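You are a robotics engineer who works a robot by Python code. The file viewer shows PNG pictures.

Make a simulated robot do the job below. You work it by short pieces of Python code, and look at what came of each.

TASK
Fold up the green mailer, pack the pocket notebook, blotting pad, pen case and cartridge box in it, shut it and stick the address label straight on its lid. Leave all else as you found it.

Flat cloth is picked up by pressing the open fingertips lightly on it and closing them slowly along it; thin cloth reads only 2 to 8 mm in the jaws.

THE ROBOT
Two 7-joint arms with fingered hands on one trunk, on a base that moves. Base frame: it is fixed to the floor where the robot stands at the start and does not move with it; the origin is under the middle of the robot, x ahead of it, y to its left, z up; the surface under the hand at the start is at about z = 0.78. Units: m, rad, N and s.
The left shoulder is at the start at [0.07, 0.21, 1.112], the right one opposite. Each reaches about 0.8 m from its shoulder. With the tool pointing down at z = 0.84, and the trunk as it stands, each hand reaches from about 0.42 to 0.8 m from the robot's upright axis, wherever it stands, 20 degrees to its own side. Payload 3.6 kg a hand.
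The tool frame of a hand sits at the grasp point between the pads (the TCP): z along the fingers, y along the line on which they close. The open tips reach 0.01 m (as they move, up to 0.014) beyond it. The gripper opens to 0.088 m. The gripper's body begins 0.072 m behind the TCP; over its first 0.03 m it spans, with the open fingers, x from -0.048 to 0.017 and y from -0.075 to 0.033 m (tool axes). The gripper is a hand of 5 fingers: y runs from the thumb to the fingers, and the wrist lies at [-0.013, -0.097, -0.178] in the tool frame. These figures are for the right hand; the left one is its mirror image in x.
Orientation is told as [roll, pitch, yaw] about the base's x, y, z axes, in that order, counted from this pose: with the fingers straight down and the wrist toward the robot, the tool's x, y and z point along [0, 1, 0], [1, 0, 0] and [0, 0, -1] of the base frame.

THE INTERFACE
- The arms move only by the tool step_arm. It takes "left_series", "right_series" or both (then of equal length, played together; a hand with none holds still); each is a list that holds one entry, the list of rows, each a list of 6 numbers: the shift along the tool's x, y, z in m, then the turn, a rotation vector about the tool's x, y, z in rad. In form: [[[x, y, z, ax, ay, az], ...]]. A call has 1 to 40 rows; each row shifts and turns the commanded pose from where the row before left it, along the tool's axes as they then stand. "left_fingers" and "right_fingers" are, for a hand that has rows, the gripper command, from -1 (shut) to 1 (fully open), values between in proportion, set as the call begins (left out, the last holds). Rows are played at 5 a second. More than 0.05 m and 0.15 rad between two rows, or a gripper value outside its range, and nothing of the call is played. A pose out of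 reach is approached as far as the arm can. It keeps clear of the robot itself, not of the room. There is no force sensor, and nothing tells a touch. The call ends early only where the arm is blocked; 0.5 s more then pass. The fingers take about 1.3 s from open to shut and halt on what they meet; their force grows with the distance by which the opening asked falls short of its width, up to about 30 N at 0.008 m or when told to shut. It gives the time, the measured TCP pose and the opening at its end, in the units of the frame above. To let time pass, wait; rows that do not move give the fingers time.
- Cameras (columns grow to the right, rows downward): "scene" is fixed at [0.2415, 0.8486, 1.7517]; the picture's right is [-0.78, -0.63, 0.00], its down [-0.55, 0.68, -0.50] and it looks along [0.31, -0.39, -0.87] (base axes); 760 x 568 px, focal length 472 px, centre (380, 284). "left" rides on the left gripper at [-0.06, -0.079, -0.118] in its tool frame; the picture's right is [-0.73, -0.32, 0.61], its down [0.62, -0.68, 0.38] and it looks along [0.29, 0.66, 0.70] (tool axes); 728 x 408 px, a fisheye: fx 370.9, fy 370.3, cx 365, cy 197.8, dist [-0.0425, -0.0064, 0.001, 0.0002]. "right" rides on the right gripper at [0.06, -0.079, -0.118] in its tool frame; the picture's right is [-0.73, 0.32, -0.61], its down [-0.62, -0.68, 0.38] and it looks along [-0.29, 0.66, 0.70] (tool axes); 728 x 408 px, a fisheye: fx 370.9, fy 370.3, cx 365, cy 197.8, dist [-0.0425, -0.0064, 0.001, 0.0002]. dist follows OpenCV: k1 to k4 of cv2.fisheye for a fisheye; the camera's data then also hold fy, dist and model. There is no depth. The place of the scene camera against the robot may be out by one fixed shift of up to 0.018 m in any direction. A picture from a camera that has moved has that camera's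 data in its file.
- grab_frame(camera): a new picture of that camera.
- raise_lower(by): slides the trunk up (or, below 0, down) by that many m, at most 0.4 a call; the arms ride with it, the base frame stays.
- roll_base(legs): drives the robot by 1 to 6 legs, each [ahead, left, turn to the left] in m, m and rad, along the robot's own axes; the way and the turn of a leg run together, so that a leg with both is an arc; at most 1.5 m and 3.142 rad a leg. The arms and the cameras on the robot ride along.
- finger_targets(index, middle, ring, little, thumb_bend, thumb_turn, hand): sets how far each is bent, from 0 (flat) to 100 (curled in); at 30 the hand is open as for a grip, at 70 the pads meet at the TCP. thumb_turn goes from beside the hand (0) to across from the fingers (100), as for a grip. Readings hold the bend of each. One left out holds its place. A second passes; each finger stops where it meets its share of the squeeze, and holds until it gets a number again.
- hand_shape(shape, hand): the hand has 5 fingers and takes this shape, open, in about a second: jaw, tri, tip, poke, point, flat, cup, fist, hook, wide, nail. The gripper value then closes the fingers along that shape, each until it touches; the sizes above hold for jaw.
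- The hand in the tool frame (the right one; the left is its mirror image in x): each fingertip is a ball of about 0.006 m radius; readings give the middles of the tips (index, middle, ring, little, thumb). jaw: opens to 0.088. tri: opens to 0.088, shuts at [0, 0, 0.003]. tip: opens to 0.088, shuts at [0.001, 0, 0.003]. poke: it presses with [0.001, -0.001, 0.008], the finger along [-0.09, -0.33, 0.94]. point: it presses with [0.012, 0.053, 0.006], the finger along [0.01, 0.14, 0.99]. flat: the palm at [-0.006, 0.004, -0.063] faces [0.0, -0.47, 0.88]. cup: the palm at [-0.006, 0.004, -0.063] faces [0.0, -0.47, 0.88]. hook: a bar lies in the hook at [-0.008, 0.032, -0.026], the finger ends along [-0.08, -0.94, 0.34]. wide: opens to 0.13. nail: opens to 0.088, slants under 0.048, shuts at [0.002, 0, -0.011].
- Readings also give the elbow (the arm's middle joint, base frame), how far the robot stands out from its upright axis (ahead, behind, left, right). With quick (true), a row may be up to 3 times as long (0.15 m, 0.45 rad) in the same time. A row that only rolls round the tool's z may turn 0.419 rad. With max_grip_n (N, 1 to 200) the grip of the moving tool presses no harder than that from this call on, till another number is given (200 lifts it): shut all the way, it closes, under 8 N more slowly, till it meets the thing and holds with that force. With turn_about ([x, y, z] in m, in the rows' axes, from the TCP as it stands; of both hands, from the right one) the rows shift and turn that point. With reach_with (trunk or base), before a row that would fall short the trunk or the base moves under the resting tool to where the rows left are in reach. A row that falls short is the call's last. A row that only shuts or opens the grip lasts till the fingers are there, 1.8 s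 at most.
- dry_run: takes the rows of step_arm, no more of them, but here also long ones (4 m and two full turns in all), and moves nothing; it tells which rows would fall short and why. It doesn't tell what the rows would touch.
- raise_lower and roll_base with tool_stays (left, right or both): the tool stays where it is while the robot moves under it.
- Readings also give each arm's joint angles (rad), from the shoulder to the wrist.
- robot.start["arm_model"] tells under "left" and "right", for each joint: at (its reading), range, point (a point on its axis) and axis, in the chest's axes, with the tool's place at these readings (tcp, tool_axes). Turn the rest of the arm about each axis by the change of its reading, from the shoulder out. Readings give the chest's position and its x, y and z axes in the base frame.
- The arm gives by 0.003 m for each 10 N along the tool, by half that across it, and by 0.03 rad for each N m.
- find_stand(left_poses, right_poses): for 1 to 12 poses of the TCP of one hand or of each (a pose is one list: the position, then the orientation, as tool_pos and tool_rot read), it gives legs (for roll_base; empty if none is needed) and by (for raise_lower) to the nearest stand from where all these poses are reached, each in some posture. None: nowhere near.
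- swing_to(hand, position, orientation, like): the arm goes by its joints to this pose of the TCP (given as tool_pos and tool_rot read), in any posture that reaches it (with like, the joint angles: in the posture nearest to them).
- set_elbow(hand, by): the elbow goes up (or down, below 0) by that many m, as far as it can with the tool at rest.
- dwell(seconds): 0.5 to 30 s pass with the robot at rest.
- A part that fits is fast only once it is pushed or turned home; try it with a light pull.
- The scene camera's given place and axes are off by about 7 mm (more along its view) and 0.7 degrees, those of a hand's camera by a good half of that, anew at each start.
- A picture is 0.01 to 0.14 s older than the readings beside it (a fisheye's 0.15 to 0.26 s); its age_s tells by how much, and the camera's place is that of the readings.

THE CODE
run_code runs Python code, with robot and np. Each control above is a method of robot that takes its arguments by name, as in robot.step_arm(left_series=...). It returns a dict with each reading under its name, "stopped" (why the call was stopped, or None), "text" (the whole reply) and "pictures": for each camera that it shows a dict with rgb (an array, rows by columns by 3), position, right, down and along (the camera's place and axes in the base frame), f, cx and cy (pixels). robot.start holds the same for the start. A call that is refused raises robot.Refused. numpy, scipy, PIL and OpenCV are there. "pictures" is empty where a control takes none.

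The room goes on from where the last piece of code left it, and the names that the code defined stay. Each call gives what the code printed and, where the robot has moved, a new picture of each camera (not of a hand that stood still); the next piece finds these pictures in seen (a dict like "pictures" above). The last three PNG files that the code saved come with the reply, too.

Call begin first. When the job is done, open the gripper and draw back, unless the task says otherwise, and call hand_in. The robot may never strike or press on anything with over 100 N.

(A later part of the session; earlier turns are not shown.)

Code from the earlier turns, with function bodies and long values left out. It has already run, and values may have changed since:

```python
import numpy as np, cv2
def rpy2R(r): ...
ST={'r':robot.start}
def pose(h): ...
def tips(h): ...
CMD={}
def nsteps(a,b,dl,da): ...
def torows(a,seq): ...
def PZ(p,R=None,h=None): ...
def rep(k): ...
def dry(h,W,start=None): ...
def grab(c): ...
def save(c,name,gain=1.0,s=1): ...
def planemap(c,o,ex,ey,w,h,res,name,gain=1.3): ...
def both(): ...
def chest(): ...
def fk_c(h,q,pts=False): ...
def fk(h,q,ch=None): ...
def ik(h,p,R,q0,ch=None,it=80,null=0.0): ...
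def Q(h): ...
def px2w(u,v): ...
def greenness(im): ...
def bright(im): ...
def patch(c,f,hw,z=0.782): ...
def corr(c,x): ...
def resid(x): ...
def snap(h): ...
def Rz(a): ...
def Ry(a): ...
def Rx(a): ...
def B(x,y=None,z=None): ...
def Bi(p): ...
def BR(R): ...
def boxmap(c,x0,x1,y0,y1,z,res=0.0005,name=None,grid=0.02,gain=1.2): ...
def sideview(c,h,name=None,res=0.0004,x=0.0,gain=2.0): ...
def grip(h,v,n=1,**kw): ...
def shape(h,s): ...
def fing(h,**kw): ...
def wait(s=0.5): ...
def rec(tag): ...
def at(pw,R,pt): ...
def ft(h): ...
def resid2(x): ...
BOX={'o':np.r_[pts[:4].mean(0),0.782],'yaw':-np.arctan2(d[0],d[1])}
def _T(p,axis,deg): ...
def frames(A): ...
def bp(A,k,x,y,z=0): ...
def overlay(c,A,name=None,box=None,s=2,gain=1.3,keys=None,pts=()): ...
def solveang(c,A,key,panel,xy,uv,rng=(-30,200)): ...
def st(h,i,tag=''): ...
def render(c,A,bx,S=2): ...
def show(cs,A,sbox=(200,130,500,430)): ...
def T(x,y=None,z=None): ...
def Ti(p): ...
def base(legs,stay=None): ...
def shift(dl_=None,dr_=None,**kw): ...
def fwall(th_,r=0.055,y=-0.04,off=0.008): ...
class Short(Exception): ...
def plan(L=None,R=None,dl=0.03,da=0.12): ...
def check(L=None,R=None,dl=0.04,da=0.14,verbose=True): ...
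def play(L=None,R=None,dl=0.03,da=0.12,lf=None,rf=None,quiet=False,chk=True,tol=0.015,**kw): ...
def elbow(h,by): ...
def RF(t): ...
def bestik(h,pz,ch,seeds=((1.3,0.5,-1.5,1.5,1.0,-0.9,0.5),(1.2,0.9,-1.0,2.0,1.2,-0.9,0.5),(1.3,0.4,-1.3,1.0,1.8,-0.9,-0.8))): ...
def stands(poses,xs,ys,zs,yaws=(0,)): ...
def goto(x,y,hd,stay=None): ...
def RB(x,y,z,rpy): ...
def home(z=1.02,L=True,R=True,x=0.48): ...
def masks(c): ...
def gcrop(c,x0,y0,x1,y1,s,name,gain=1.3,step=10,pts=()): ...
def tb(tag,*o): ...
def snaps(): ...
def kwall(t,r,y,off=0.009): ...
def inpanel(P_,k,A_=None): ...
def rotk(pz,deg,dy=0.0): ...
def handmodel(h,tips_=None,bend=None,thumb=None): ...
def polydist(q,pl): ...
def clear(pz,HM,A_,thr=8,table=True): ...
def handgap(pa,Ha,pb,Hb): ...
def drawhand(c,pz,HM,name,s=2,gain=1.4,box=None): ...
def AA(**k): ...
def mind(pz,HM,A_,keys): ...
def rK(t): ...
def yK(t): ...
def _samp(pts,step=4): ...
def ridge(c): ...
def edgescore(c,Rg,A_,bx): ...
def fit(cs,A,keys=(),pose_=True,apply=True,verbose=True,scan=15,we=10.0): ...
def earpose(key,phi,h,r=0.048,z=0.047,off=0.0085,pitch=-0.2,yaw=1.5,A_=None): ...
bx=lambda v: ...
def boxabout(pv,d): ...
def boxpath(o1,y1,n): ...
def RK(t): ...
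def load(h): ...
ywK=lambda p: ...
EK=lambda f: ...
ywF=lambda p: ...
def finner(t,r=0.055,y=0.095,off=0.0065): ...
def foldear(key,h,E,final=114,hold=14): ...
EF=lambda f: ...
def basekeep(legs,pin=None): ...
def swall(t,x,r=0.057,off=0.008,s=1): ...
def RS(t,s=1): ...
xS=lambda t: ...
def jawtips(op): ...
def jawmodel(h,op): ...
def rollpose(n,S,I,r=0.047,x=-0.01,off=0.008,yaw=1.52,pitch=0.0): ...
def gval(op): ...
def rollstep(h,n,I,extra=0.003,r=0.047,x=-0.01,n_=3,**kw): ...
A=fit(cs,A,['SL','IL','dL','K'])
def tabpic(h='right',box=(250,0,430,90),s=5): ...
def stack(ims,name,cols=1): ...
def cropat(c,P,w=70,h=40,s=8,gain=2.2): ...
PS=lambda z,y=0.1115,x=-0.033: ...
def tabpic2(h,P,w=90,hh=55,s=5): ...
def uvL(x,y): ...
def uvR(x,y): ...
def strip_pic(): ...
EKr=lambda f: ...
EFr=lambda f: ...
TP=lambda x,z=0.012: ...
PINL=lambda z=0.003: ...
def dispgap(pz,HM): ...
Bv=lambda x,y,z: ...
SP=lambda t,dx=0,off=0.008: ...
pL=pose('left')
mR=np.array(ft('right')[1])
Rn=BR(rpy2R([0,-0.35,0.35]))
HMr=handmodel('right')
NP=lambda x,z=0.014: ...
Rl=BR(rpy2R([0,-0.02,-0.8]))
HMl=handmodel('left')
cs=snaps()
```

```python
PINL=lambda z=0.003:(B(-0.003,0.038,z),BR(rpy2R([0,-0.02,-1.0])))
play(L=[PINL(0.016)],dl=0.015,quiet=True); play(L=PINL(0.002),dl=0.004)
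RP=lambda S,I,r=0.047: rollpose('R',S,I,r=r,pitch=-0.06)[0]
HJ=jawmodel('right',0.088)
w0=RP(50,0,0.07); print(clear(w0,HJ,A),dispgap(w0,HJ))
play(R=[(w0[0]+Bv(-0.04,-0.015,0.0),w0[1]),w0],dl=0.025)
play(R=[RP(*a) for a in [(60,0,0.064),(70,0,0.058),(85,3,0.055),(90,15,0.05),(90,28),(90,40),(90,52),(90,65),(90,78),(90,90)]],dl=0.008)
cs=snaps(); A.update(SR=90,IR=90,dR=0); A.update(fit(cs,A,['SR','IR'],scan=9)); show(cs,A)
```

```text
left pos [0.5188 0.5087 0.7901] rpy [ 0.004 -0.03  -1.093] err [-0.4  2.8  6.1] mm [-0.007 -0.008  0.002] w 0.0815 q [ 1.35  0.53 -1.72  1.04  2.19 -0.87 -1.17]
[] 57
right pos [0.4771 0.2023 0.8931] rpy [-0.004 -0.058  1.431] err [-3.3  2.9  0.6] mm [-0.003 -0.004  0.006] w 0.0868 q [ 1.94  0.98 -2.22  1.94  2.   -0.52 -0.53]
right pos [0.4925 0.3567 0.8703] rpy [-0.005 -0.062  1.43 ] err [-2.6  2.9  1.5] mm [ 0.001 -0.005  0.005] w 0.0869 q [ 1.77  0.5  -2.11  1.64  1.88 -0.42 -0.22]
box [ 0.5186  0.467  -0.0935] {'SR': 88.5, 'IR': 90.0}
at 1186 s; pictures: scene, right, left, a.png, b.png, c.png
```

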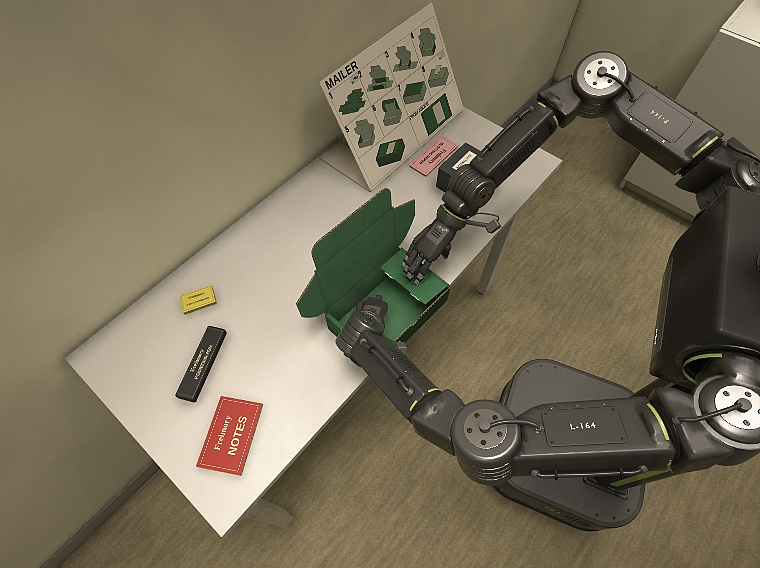

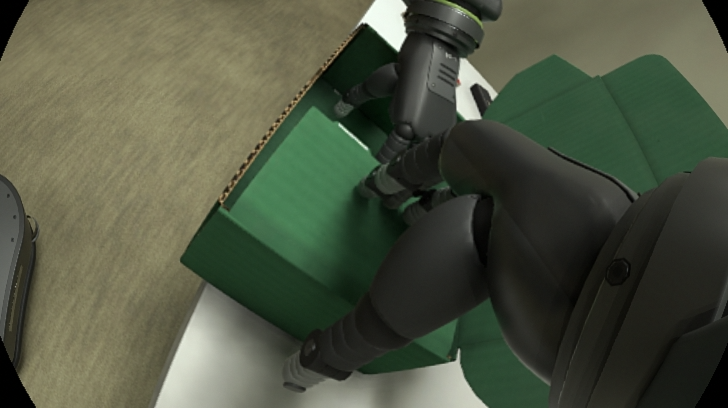

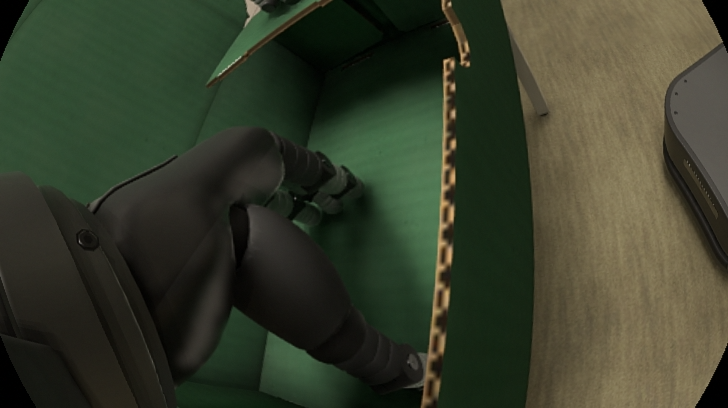

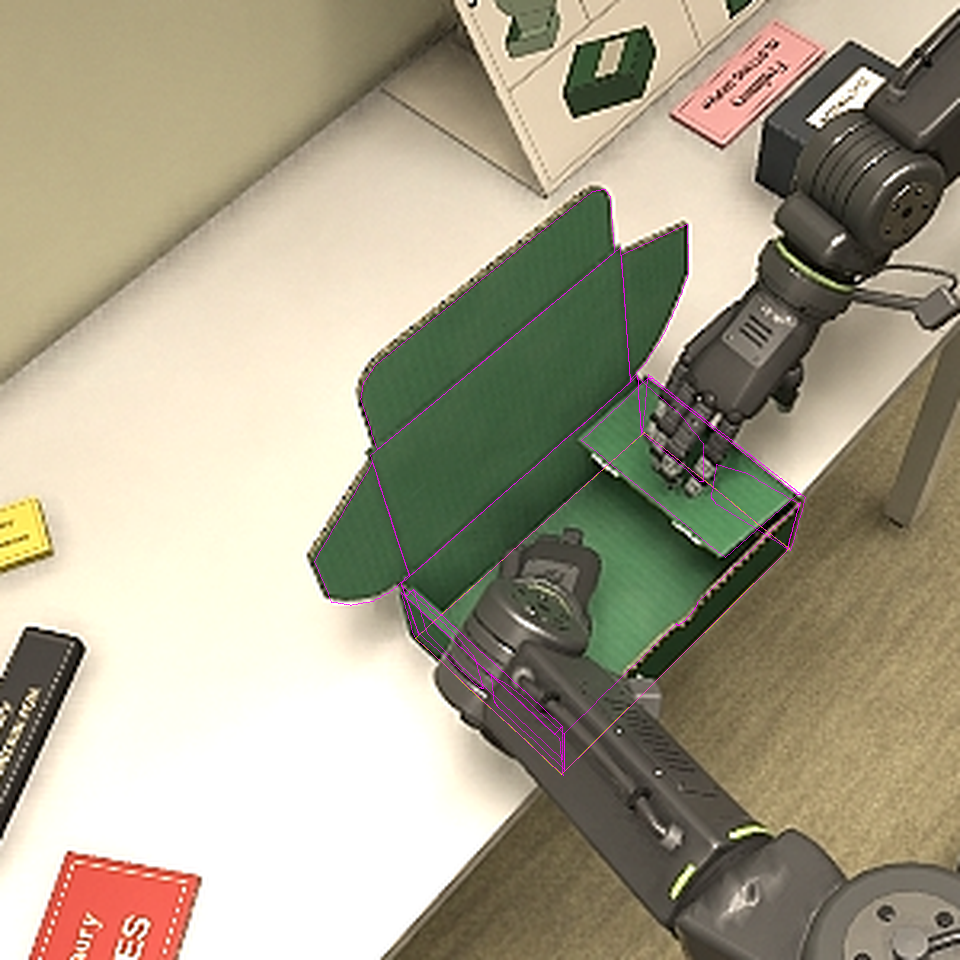

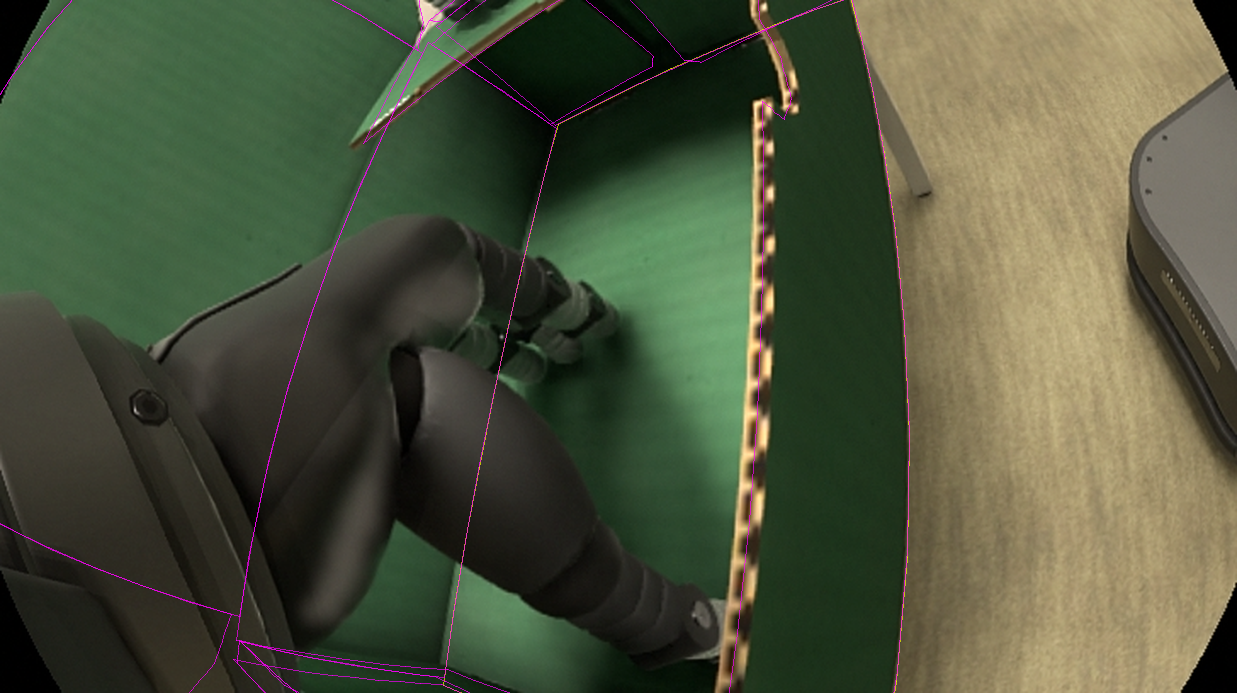

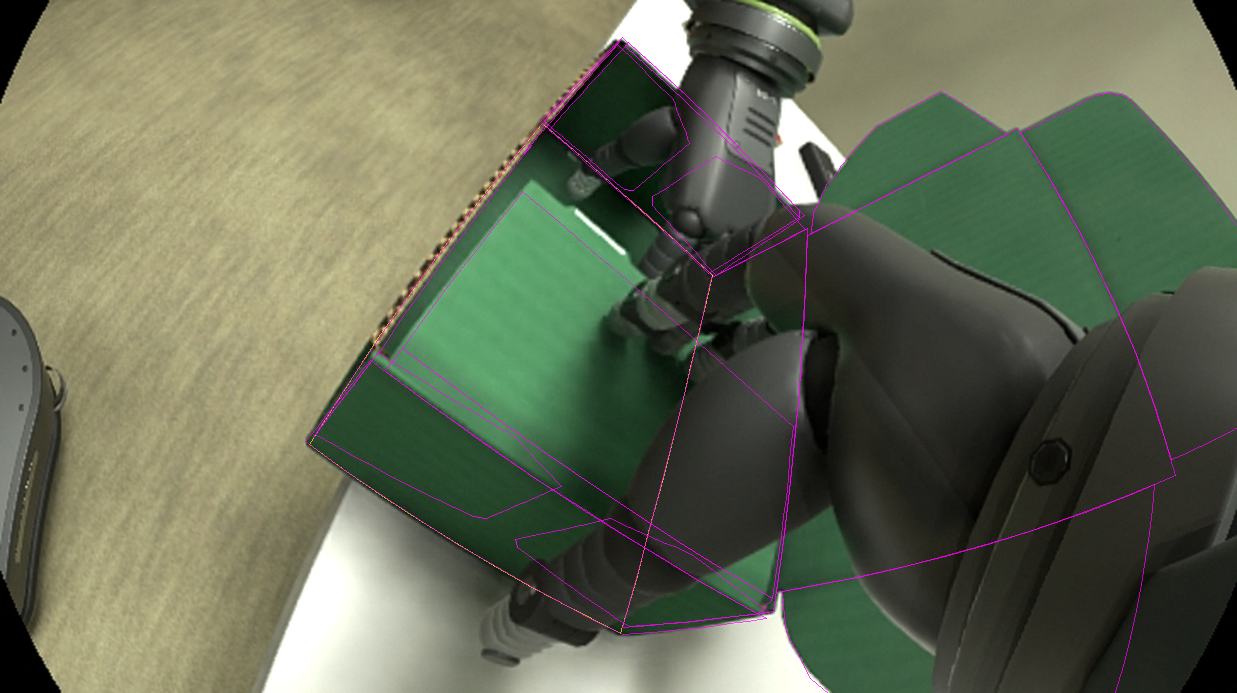

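```python
play(R=RP(90,99),dl=0.005,quiet=True)
rollstep('right','R',108,extra=0.012,n_=6)
for I,e in ((120,0.005),(133,0.004),(145,0.003),(156,0.002),(165,0.001)): rollstep('right','R',I,extra=e)
cs=snaps(); A.update(SR=90,IR=165,dR=5); A.update(fit(cs,A,['SR'],scan=3))
overlay(cs[2],A,'c.png',None,1.7); cropat(cs[1],B(0.02,-0.11,0.0),90,45,7,2.4)[0].save('b.png')
```

```text
108 op 0.063 0.0612 idx [-18. -61.  70.] mid [ -4. -62.  71.] thumb [ -16. -136.   67.] (array([-2. ,  2.7,  1.8]), array([ -0., -10.,   3.]))
120 op 0.053 0.0538 idx [-16. -62.  61.] mid [ -2. -63.  61.] thumb [ -15. -130.   56.] (array([-1.4,  3.7,  2.2]), array([  4., -11.,   3.]))
133 op 0.047 0.0493 idx [-16. -65.  49.] mid [ -3. -68.  51.] thumb [ -15. -128.   48.] (array([-1.4,  3.2,  1.9]), array([-2., -8.,  5.]))
145 op 0.04 0.0358 idx [-16. -78.  44.] mid [ -2. -76.  43.] thumb [ -14. -122.   42.] (array([-1.1,  3.2,  2.9]), array([-4., -5.,  3.]))
156 op 0.032 0.0314 idx [-18. -84.  38.] mid [ -3. -83.  39.] thumb [ -15. -124.   37.] (array([-2.4,  2.3,  3.6]), array([-3., -6.,  2.]))
165 op 0.024 0.0242 idx [-16. -90.  33.] mid [ -2. -90.  34.] thumb [ -13. -123.   31.] (array([-1.2,  2.3,  2.2]), array([-4., -5.,  4.]))
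box [ 0.5182  0.4666 -0.0935] {'SR': 90.8}
at 1198 s; pictures: scene, right, c.png, b.png
```

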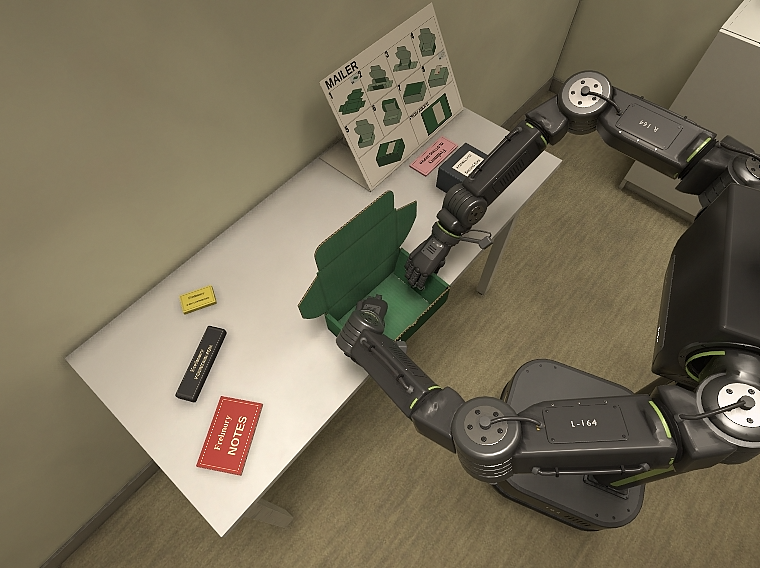

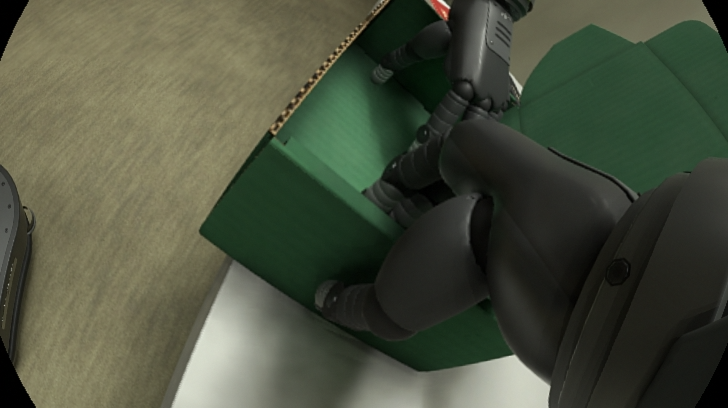

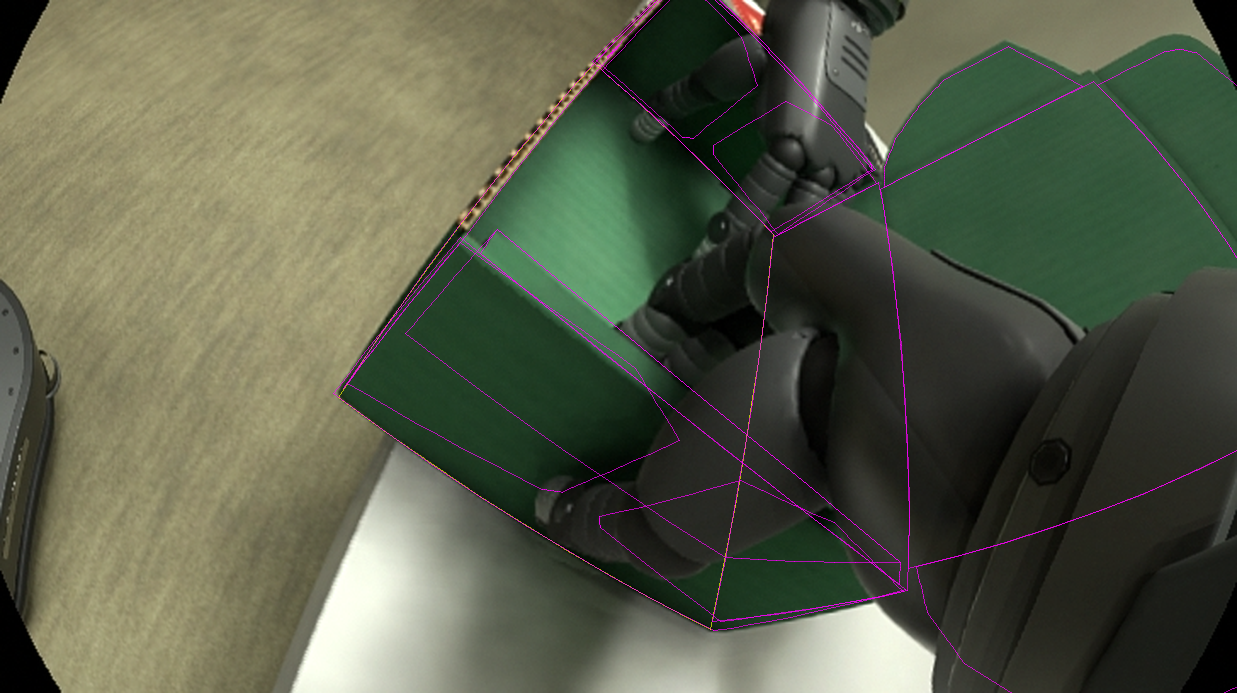

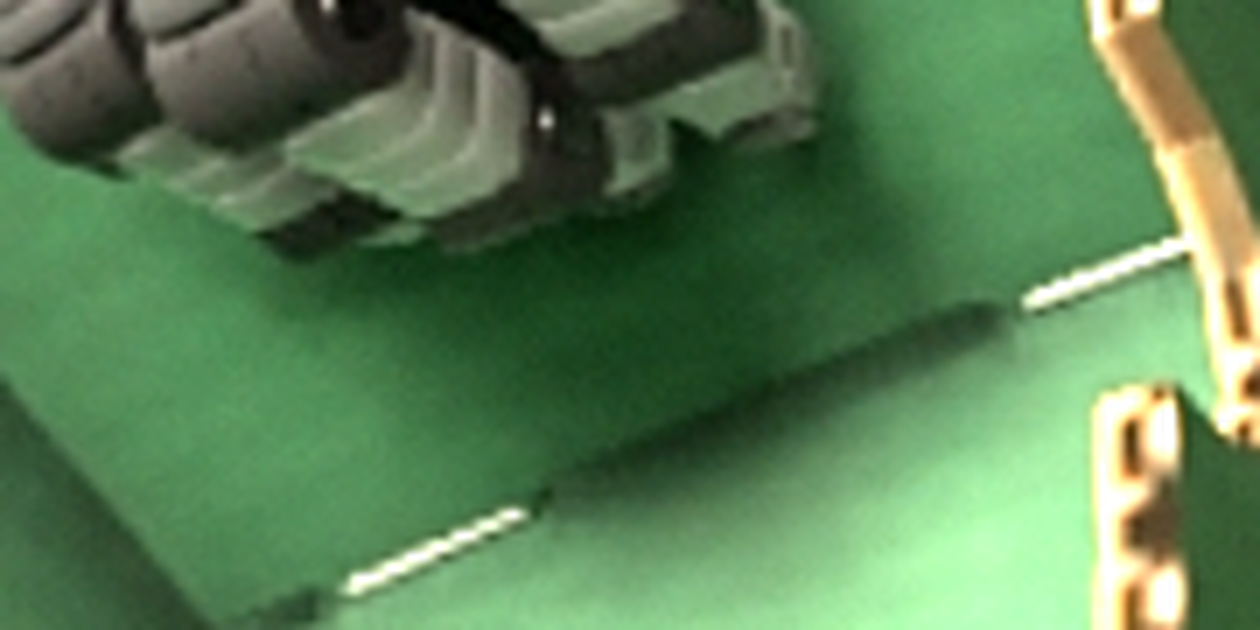

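```python
def tabR(): 
    wait(0.5); return cropat(snap('left'),B(0.015,-0.11,0.0),75,40,6,2.4)[0]
ims=[]
for I,e in ((172,0.001),(177,0.0),(181,-0.001)):
    rollstep('right','R',I,extra=e); ims.append(tabR())
play(R=CMD['right'],rf=gval(0.006),quiet=True); wait(0.6); ims.append(tabR())
print(ST['r']['right_grip_width'],np.round(Bi(tips('right'))*1000)[[0,1,4]].tolist(),load('right'))
stack(ims,'a.png',2); cropat(snap('right'),B(-0.062,-0.113,0.074),45,30,10,1.8)[0].save('b.png')
```

```text
172 op 0.019 0.0214 idx [-16. -92.  32.] mid [ -2. -91.  32.] thumb [ -13. -123.   31.] (array([-1.2,  3.5,  3.2]), array([ 1., -6.,  8.]))
177 op 0.014 0.0182 idx [-17. -93.  32.] mid [ -2. -93.  32.] thumb [ -12. -121.   30.] (array([-1.2,  4.5,  4.1]), array([ 2., -8.,  8.]))
181 op 0.01 0.0161 idx [-16. -99.  33.] mid [ -4. -97.  33.] thumb [ -13. -123.   32.] (array([-2.2,  3.6,  5. ]), array([ 1., -9., 11.]))
0.0103 [[-17.0, -107.0, 28.0], [-2.0, -106.0, 30.0], [-14.0, -122.0, 29.0]] (array([-2.5,  0.2,  1.6]), array([-6., -4.,  7.]))
at 1209 s; pictures: scene, right, a.png, b.png
```

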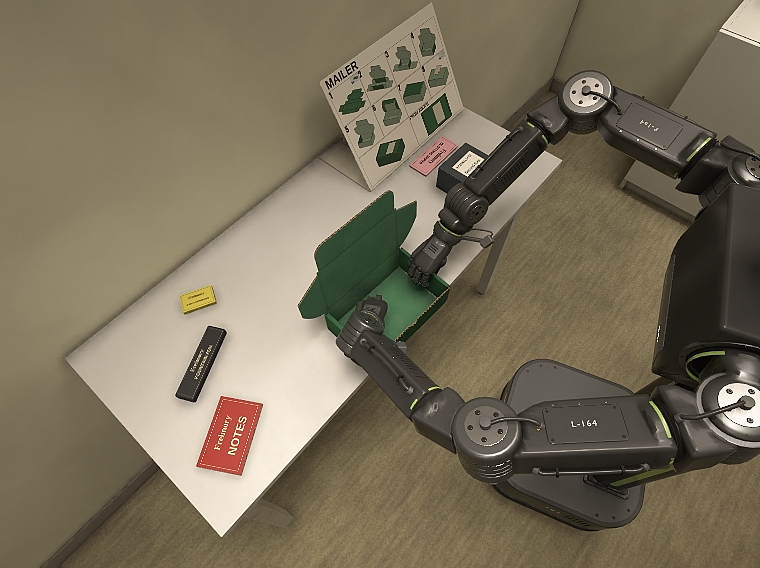

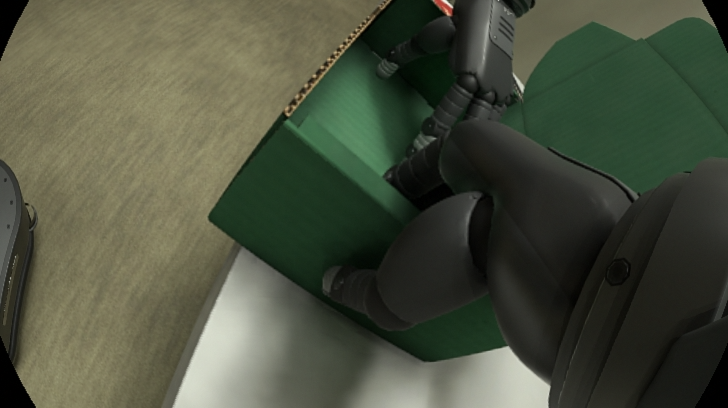

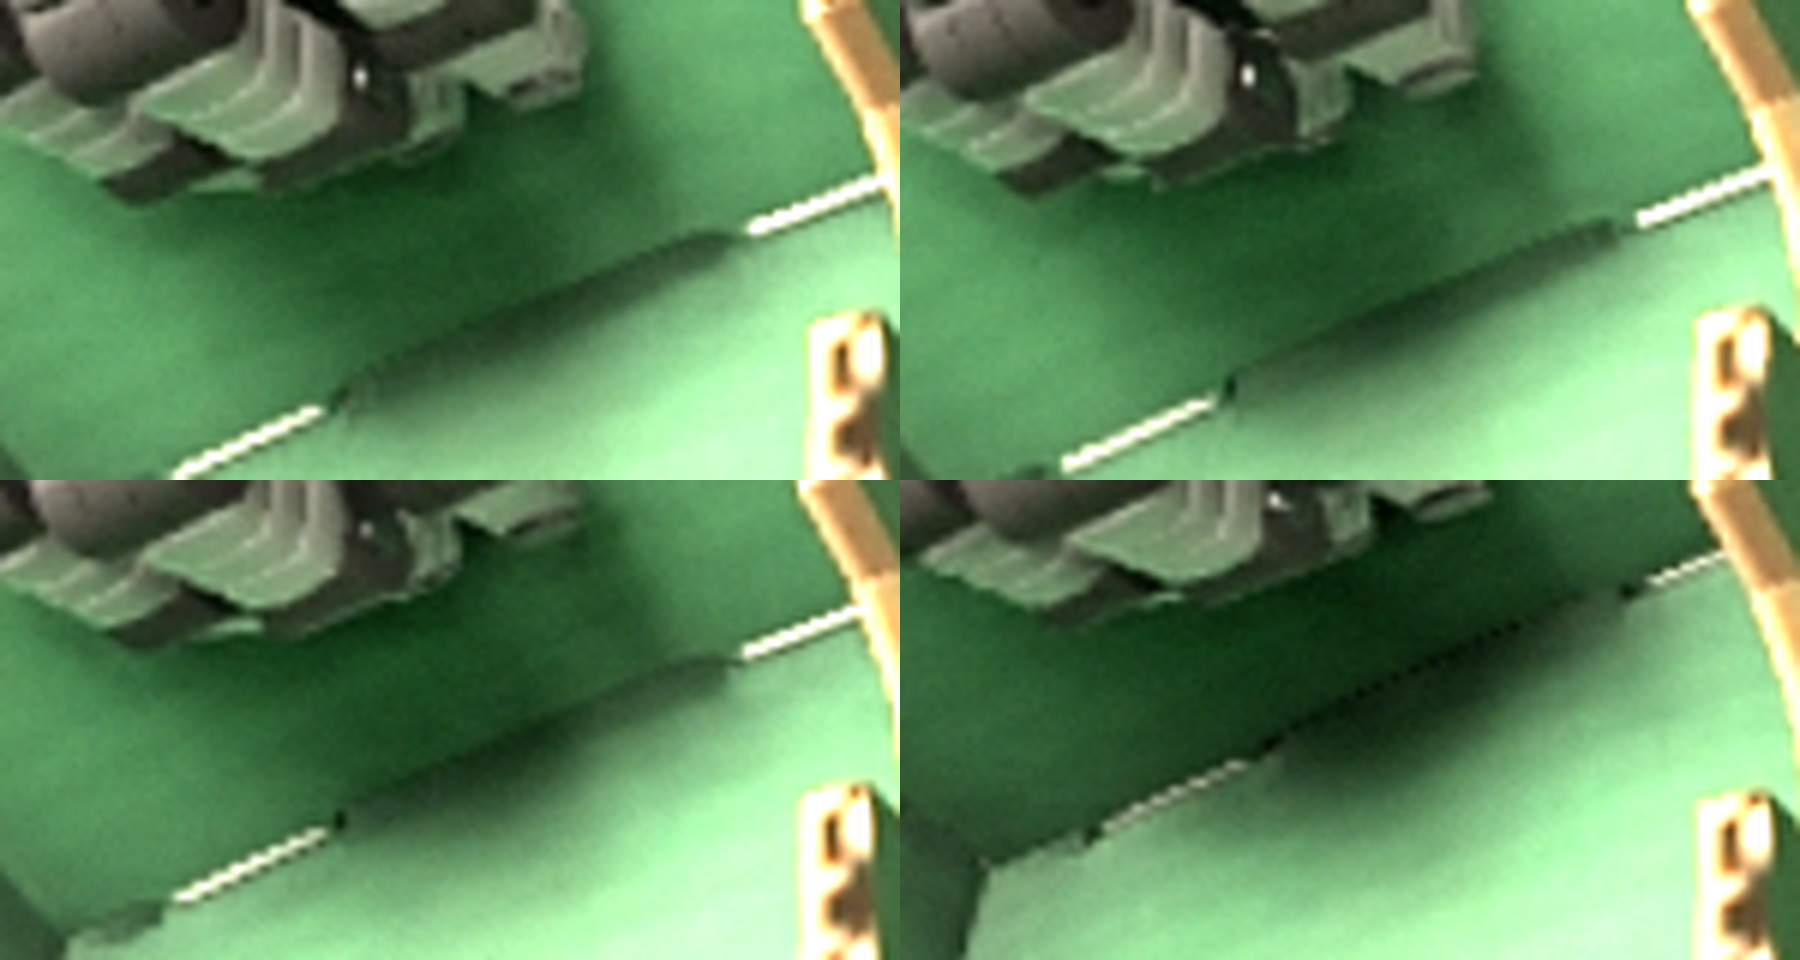

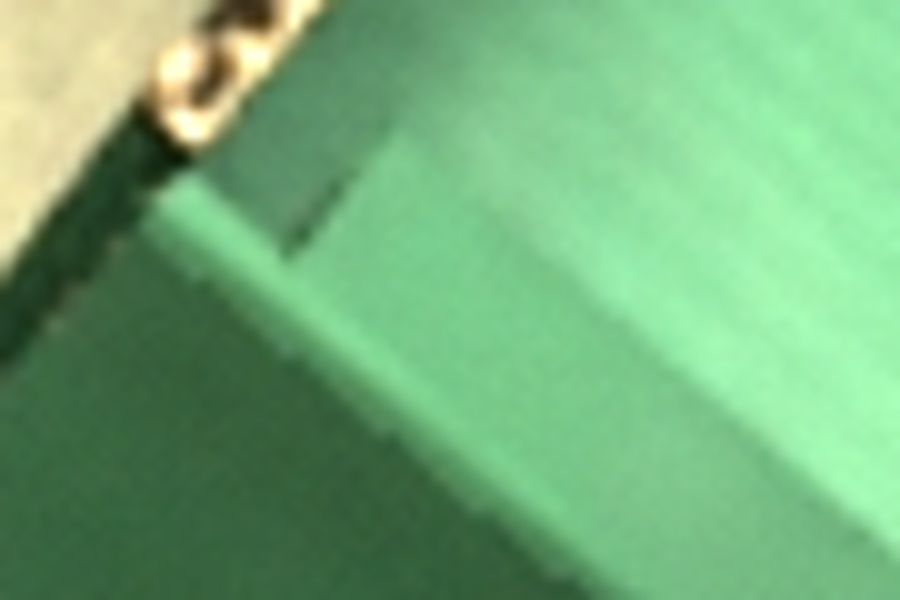

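```python
wait(5); ims=[]
pr=(B(Bi(CMD['right'][0])*[1,0,1]+[0,-0.1145,0]),CMD['right'][1])
for op in (0.016,0.030):
    play(R=pr,rf=gval(op),quiet=True); wait(0.6)
    print(op,ST['r']['right_grip_width'],np.round(Bi(tips('right'))*1000)[[0,1,4]].tolist(),load('right')[0]); ims.append(tabR())
stack(ims,'a.png',2)
```

```text
0.016 0.0161 [[-17.0, -102.0, 28.0], [-3.0, -103.0, 29.0], [-14.0, -125.0, 27.0]] [-1.9  2.  -0. ]
0.03 0.0297 [[-17.0, -92.0, 28.0], [-2.0, -92.0, 27.0], [-14.0, -134.0, 26.0]] [-2.   2.3 -0. ]
at 1220 s; pictures: scene, right, a.png
```

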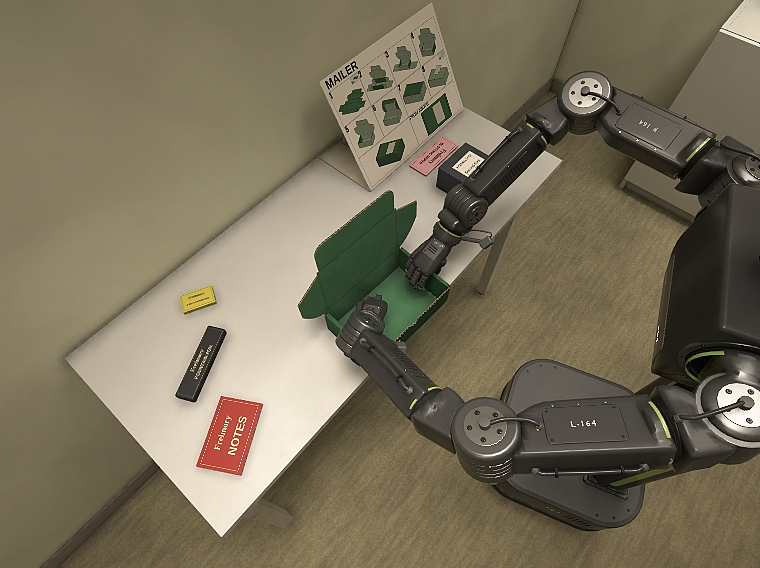

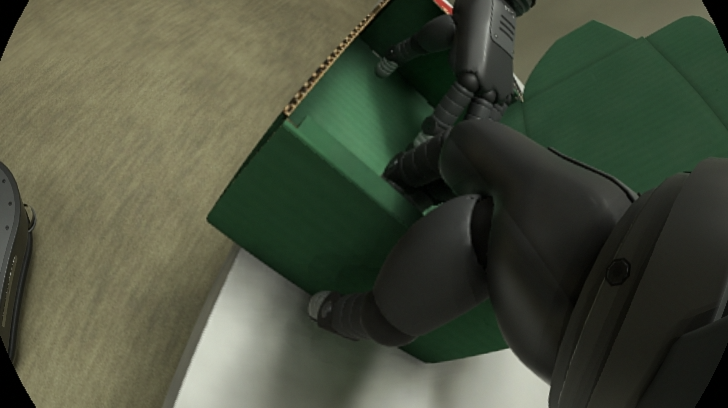

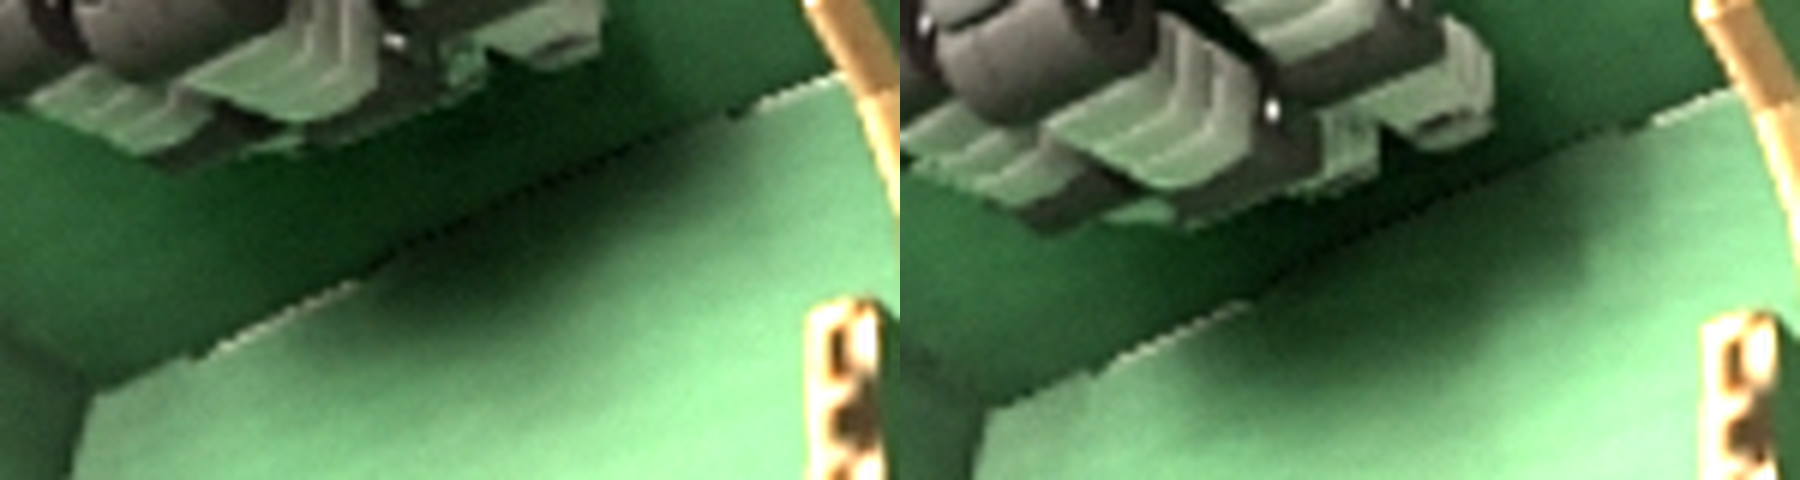

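```python
play(R=pr,rf=gval(0.045),quiet=True); wait(0.5)
play(R=[(pr[0]+[0,0,0.085],pr[1]),(pr[0]+Bv(-0.02,-0.03,0.10),BR(rpy2R([0,0,1.0])))],dl=0.02,quiet=True)
shape('right','point'); wait(0.5); ptR=np.array(ft('right')[0]); print(ptR)
ims=[tabR()]
cs=snaps(); A.update(SR=90,IR=180,dR=0,FR=90,KR=90); A.update(fit(cs,A,['SR','K','F'],scan=4))
Rp=BR(rpy2R([0,0.0,0.9])); PSr=lambda z,y=-0.1125,x=-0.005: at(B(x,y,z),Rp,ptR)
print(clear(PSr(0.08),handmodel('right'),A))
play(R=[PSr(0.10),PSr(0.087)],dl=0.015)
for z in (0.080,0.075,0.071,0.068):
    play(R=PSr(z),dl=0.002,quiet=True); l=load('right')
    print(z,np.round(Bi(tips('right')[0])*1000,1),l); ims.append(tabR())
    if l[0][2]>9: break
wait(6); play(R=PSr(0.10),dl=0.006,quiet=True); ims.append(tabR())
stack(ims,'a.png',2)
```

```text
[ 0.0131  0.0529 -0.0003]
box [ 0.5197  0.4674 -0.1029] {'SR': 90.9, 'K': 86.5, 'F': 88.9}
['SR:index 1', 'sR:index -2', 'IR:index 0']
right pos [0.4728 0.3107 0.8707] rpy [-0.005  0.     0.803] err [-2.8  1.7  2. ] mm [-0.003 -0.004  0.006] w 0.0002 q [ 1.8   0.59 -2.12  1.97  0.91 -0.75  1.22]
0.08 [  -7.6 -112.3   80.7] (array([-2.3,  0.3,  0.8]), array([-3., -4.,  6.]))
0.075 [  -5.6 -108.2   77.2] (array([-1.4,  3.6,  1.6]), array([ 1., -6.,  4.]))
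0.071 [  -5.2 -108.8   74.2] (array([-0.9,  2.9,  2.3]), array([ 5., -9.,  6.]))
0.068 [  -7.  -108.9   70.8] (array([-1.9,  4.6,  1.4]), array([ 6., -8.,  7.]))
at 1249 s; pictures: scene, right, a.png
```

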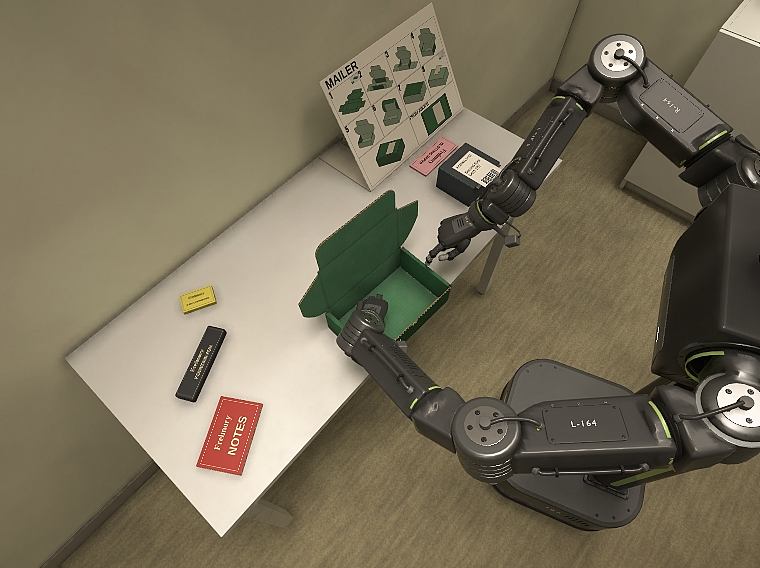

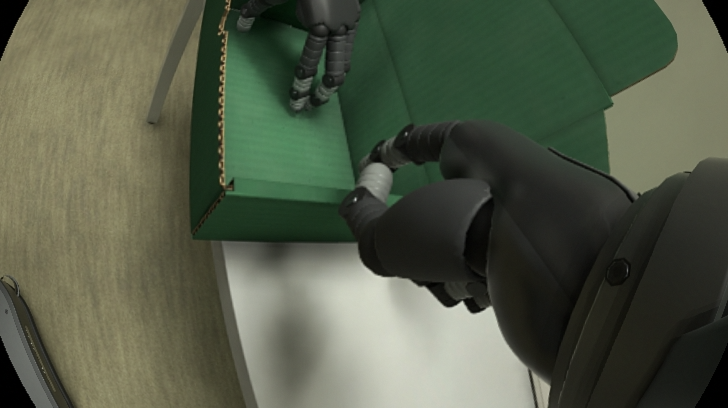

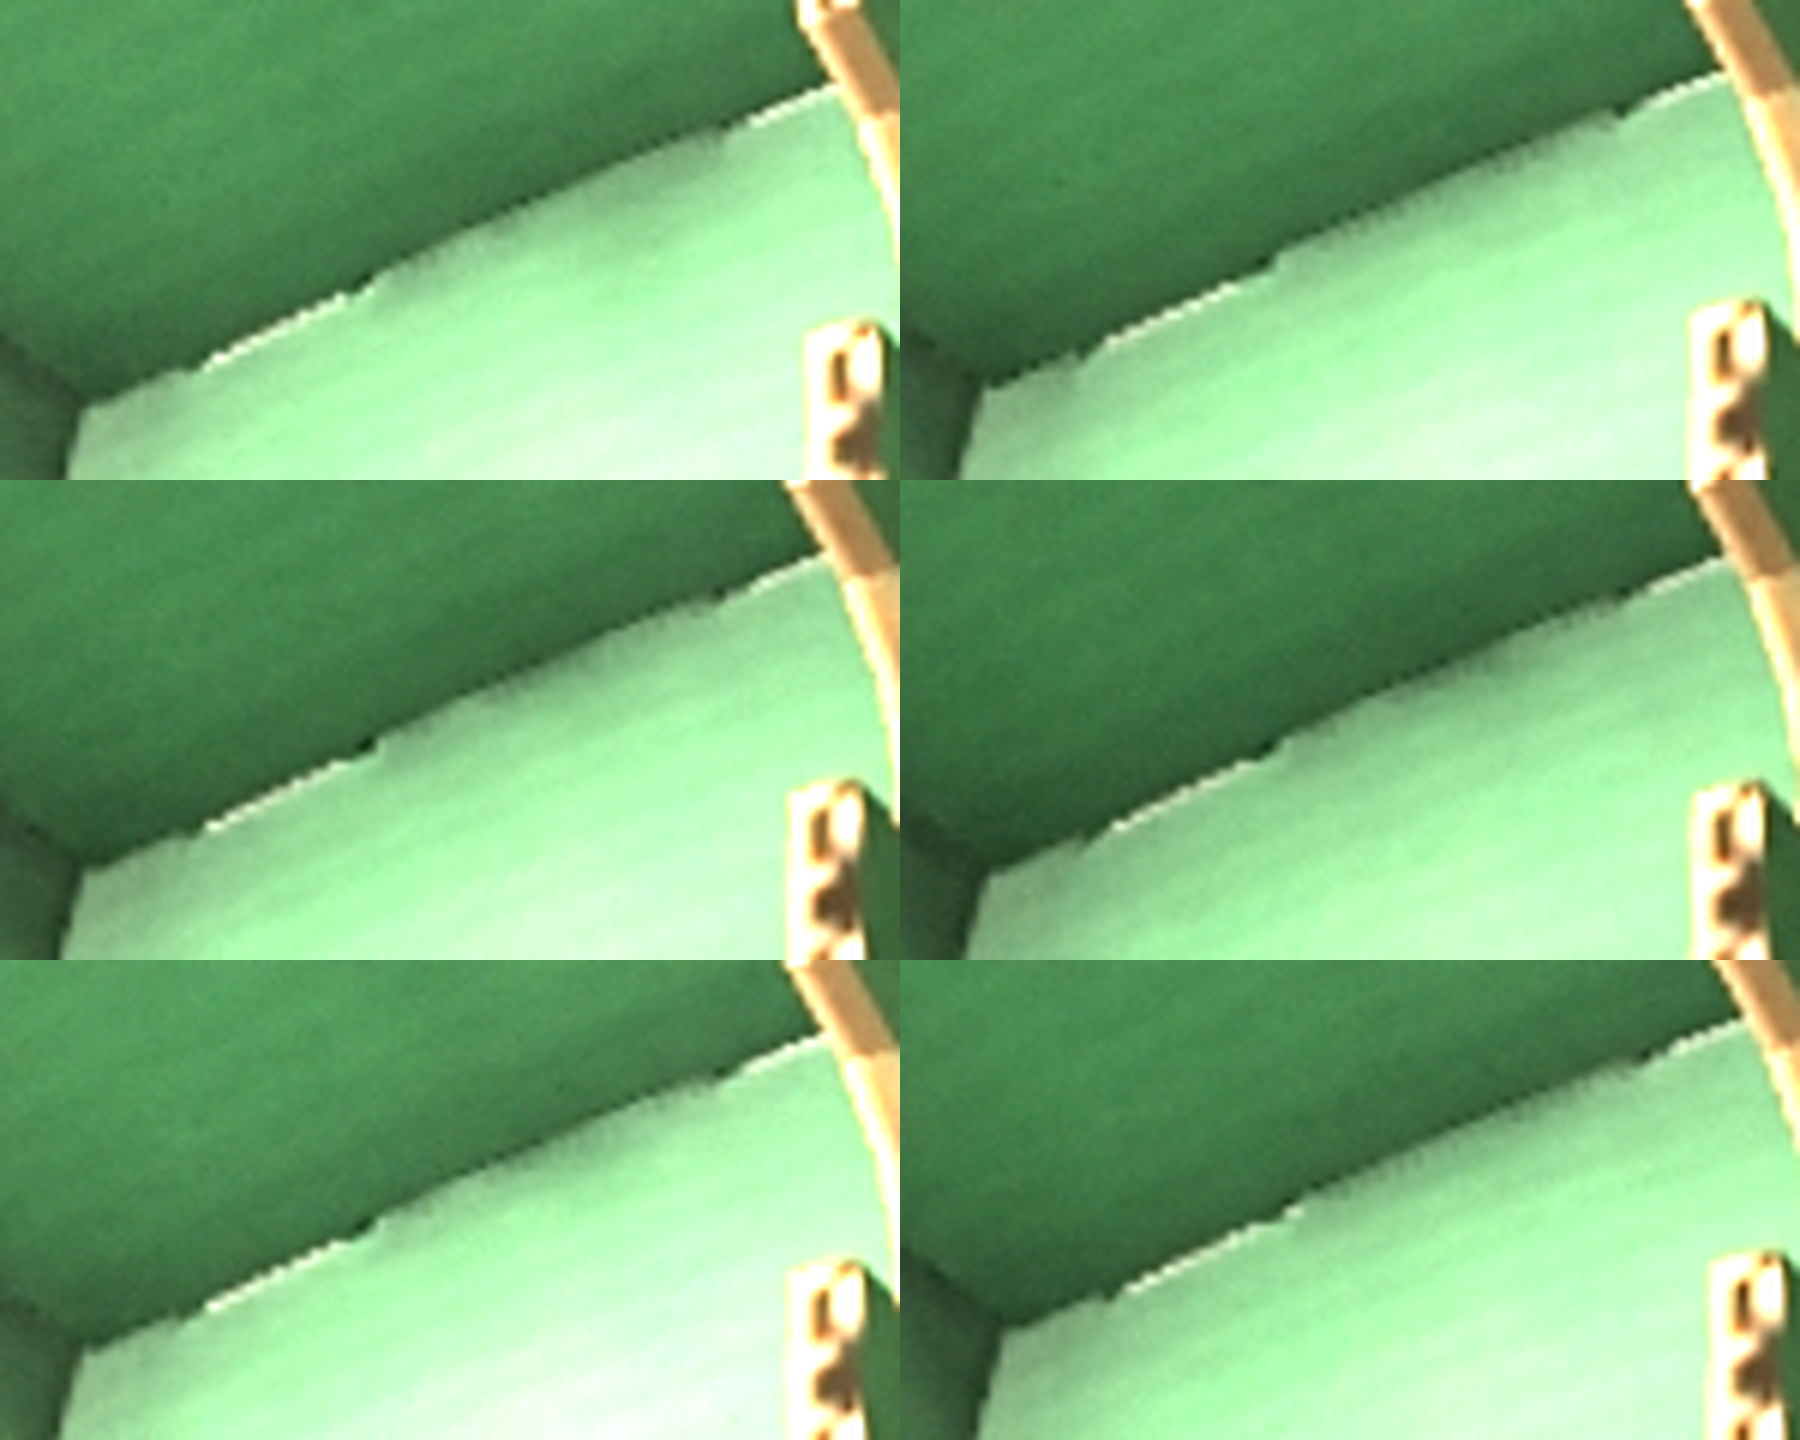

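```python
cs=snaps(); A.update(fit(cs,A,['SR','K','F'],scan=8)); overlay(cs[2],A,'c.png',(170,130,420,280),5)
play(R=[PSr(0.095,-0.1165),PSr(0.084,-0.1165)],dl=0.006); print(np.round(Bi(tips('right')[0])*1000,1))
wait(0.5); cropat(snap('right'),B(-0.035,-0.114,0.074),90,45,7,1.8)[0].save('b.png')
```

```text
box [ 0.5194  0.4666 -0.1067] {'SR': 90.1, 'K': 86.5, 'F': 88.8}
right pos [0.4725 0.3068 0.8663] rpy [-0.001  0.001  0.8  ] err [-1.9  2.5  0.6] mm [-0.001 -0.     0.003] w 0.0808 q [ 1.81  0.6  -2.14  1.98  0.89 -0.74  1.23]
[  -6.3 -116.6   84.6]
at 1256 s; pictures: scene, right, c.png, b.png
```

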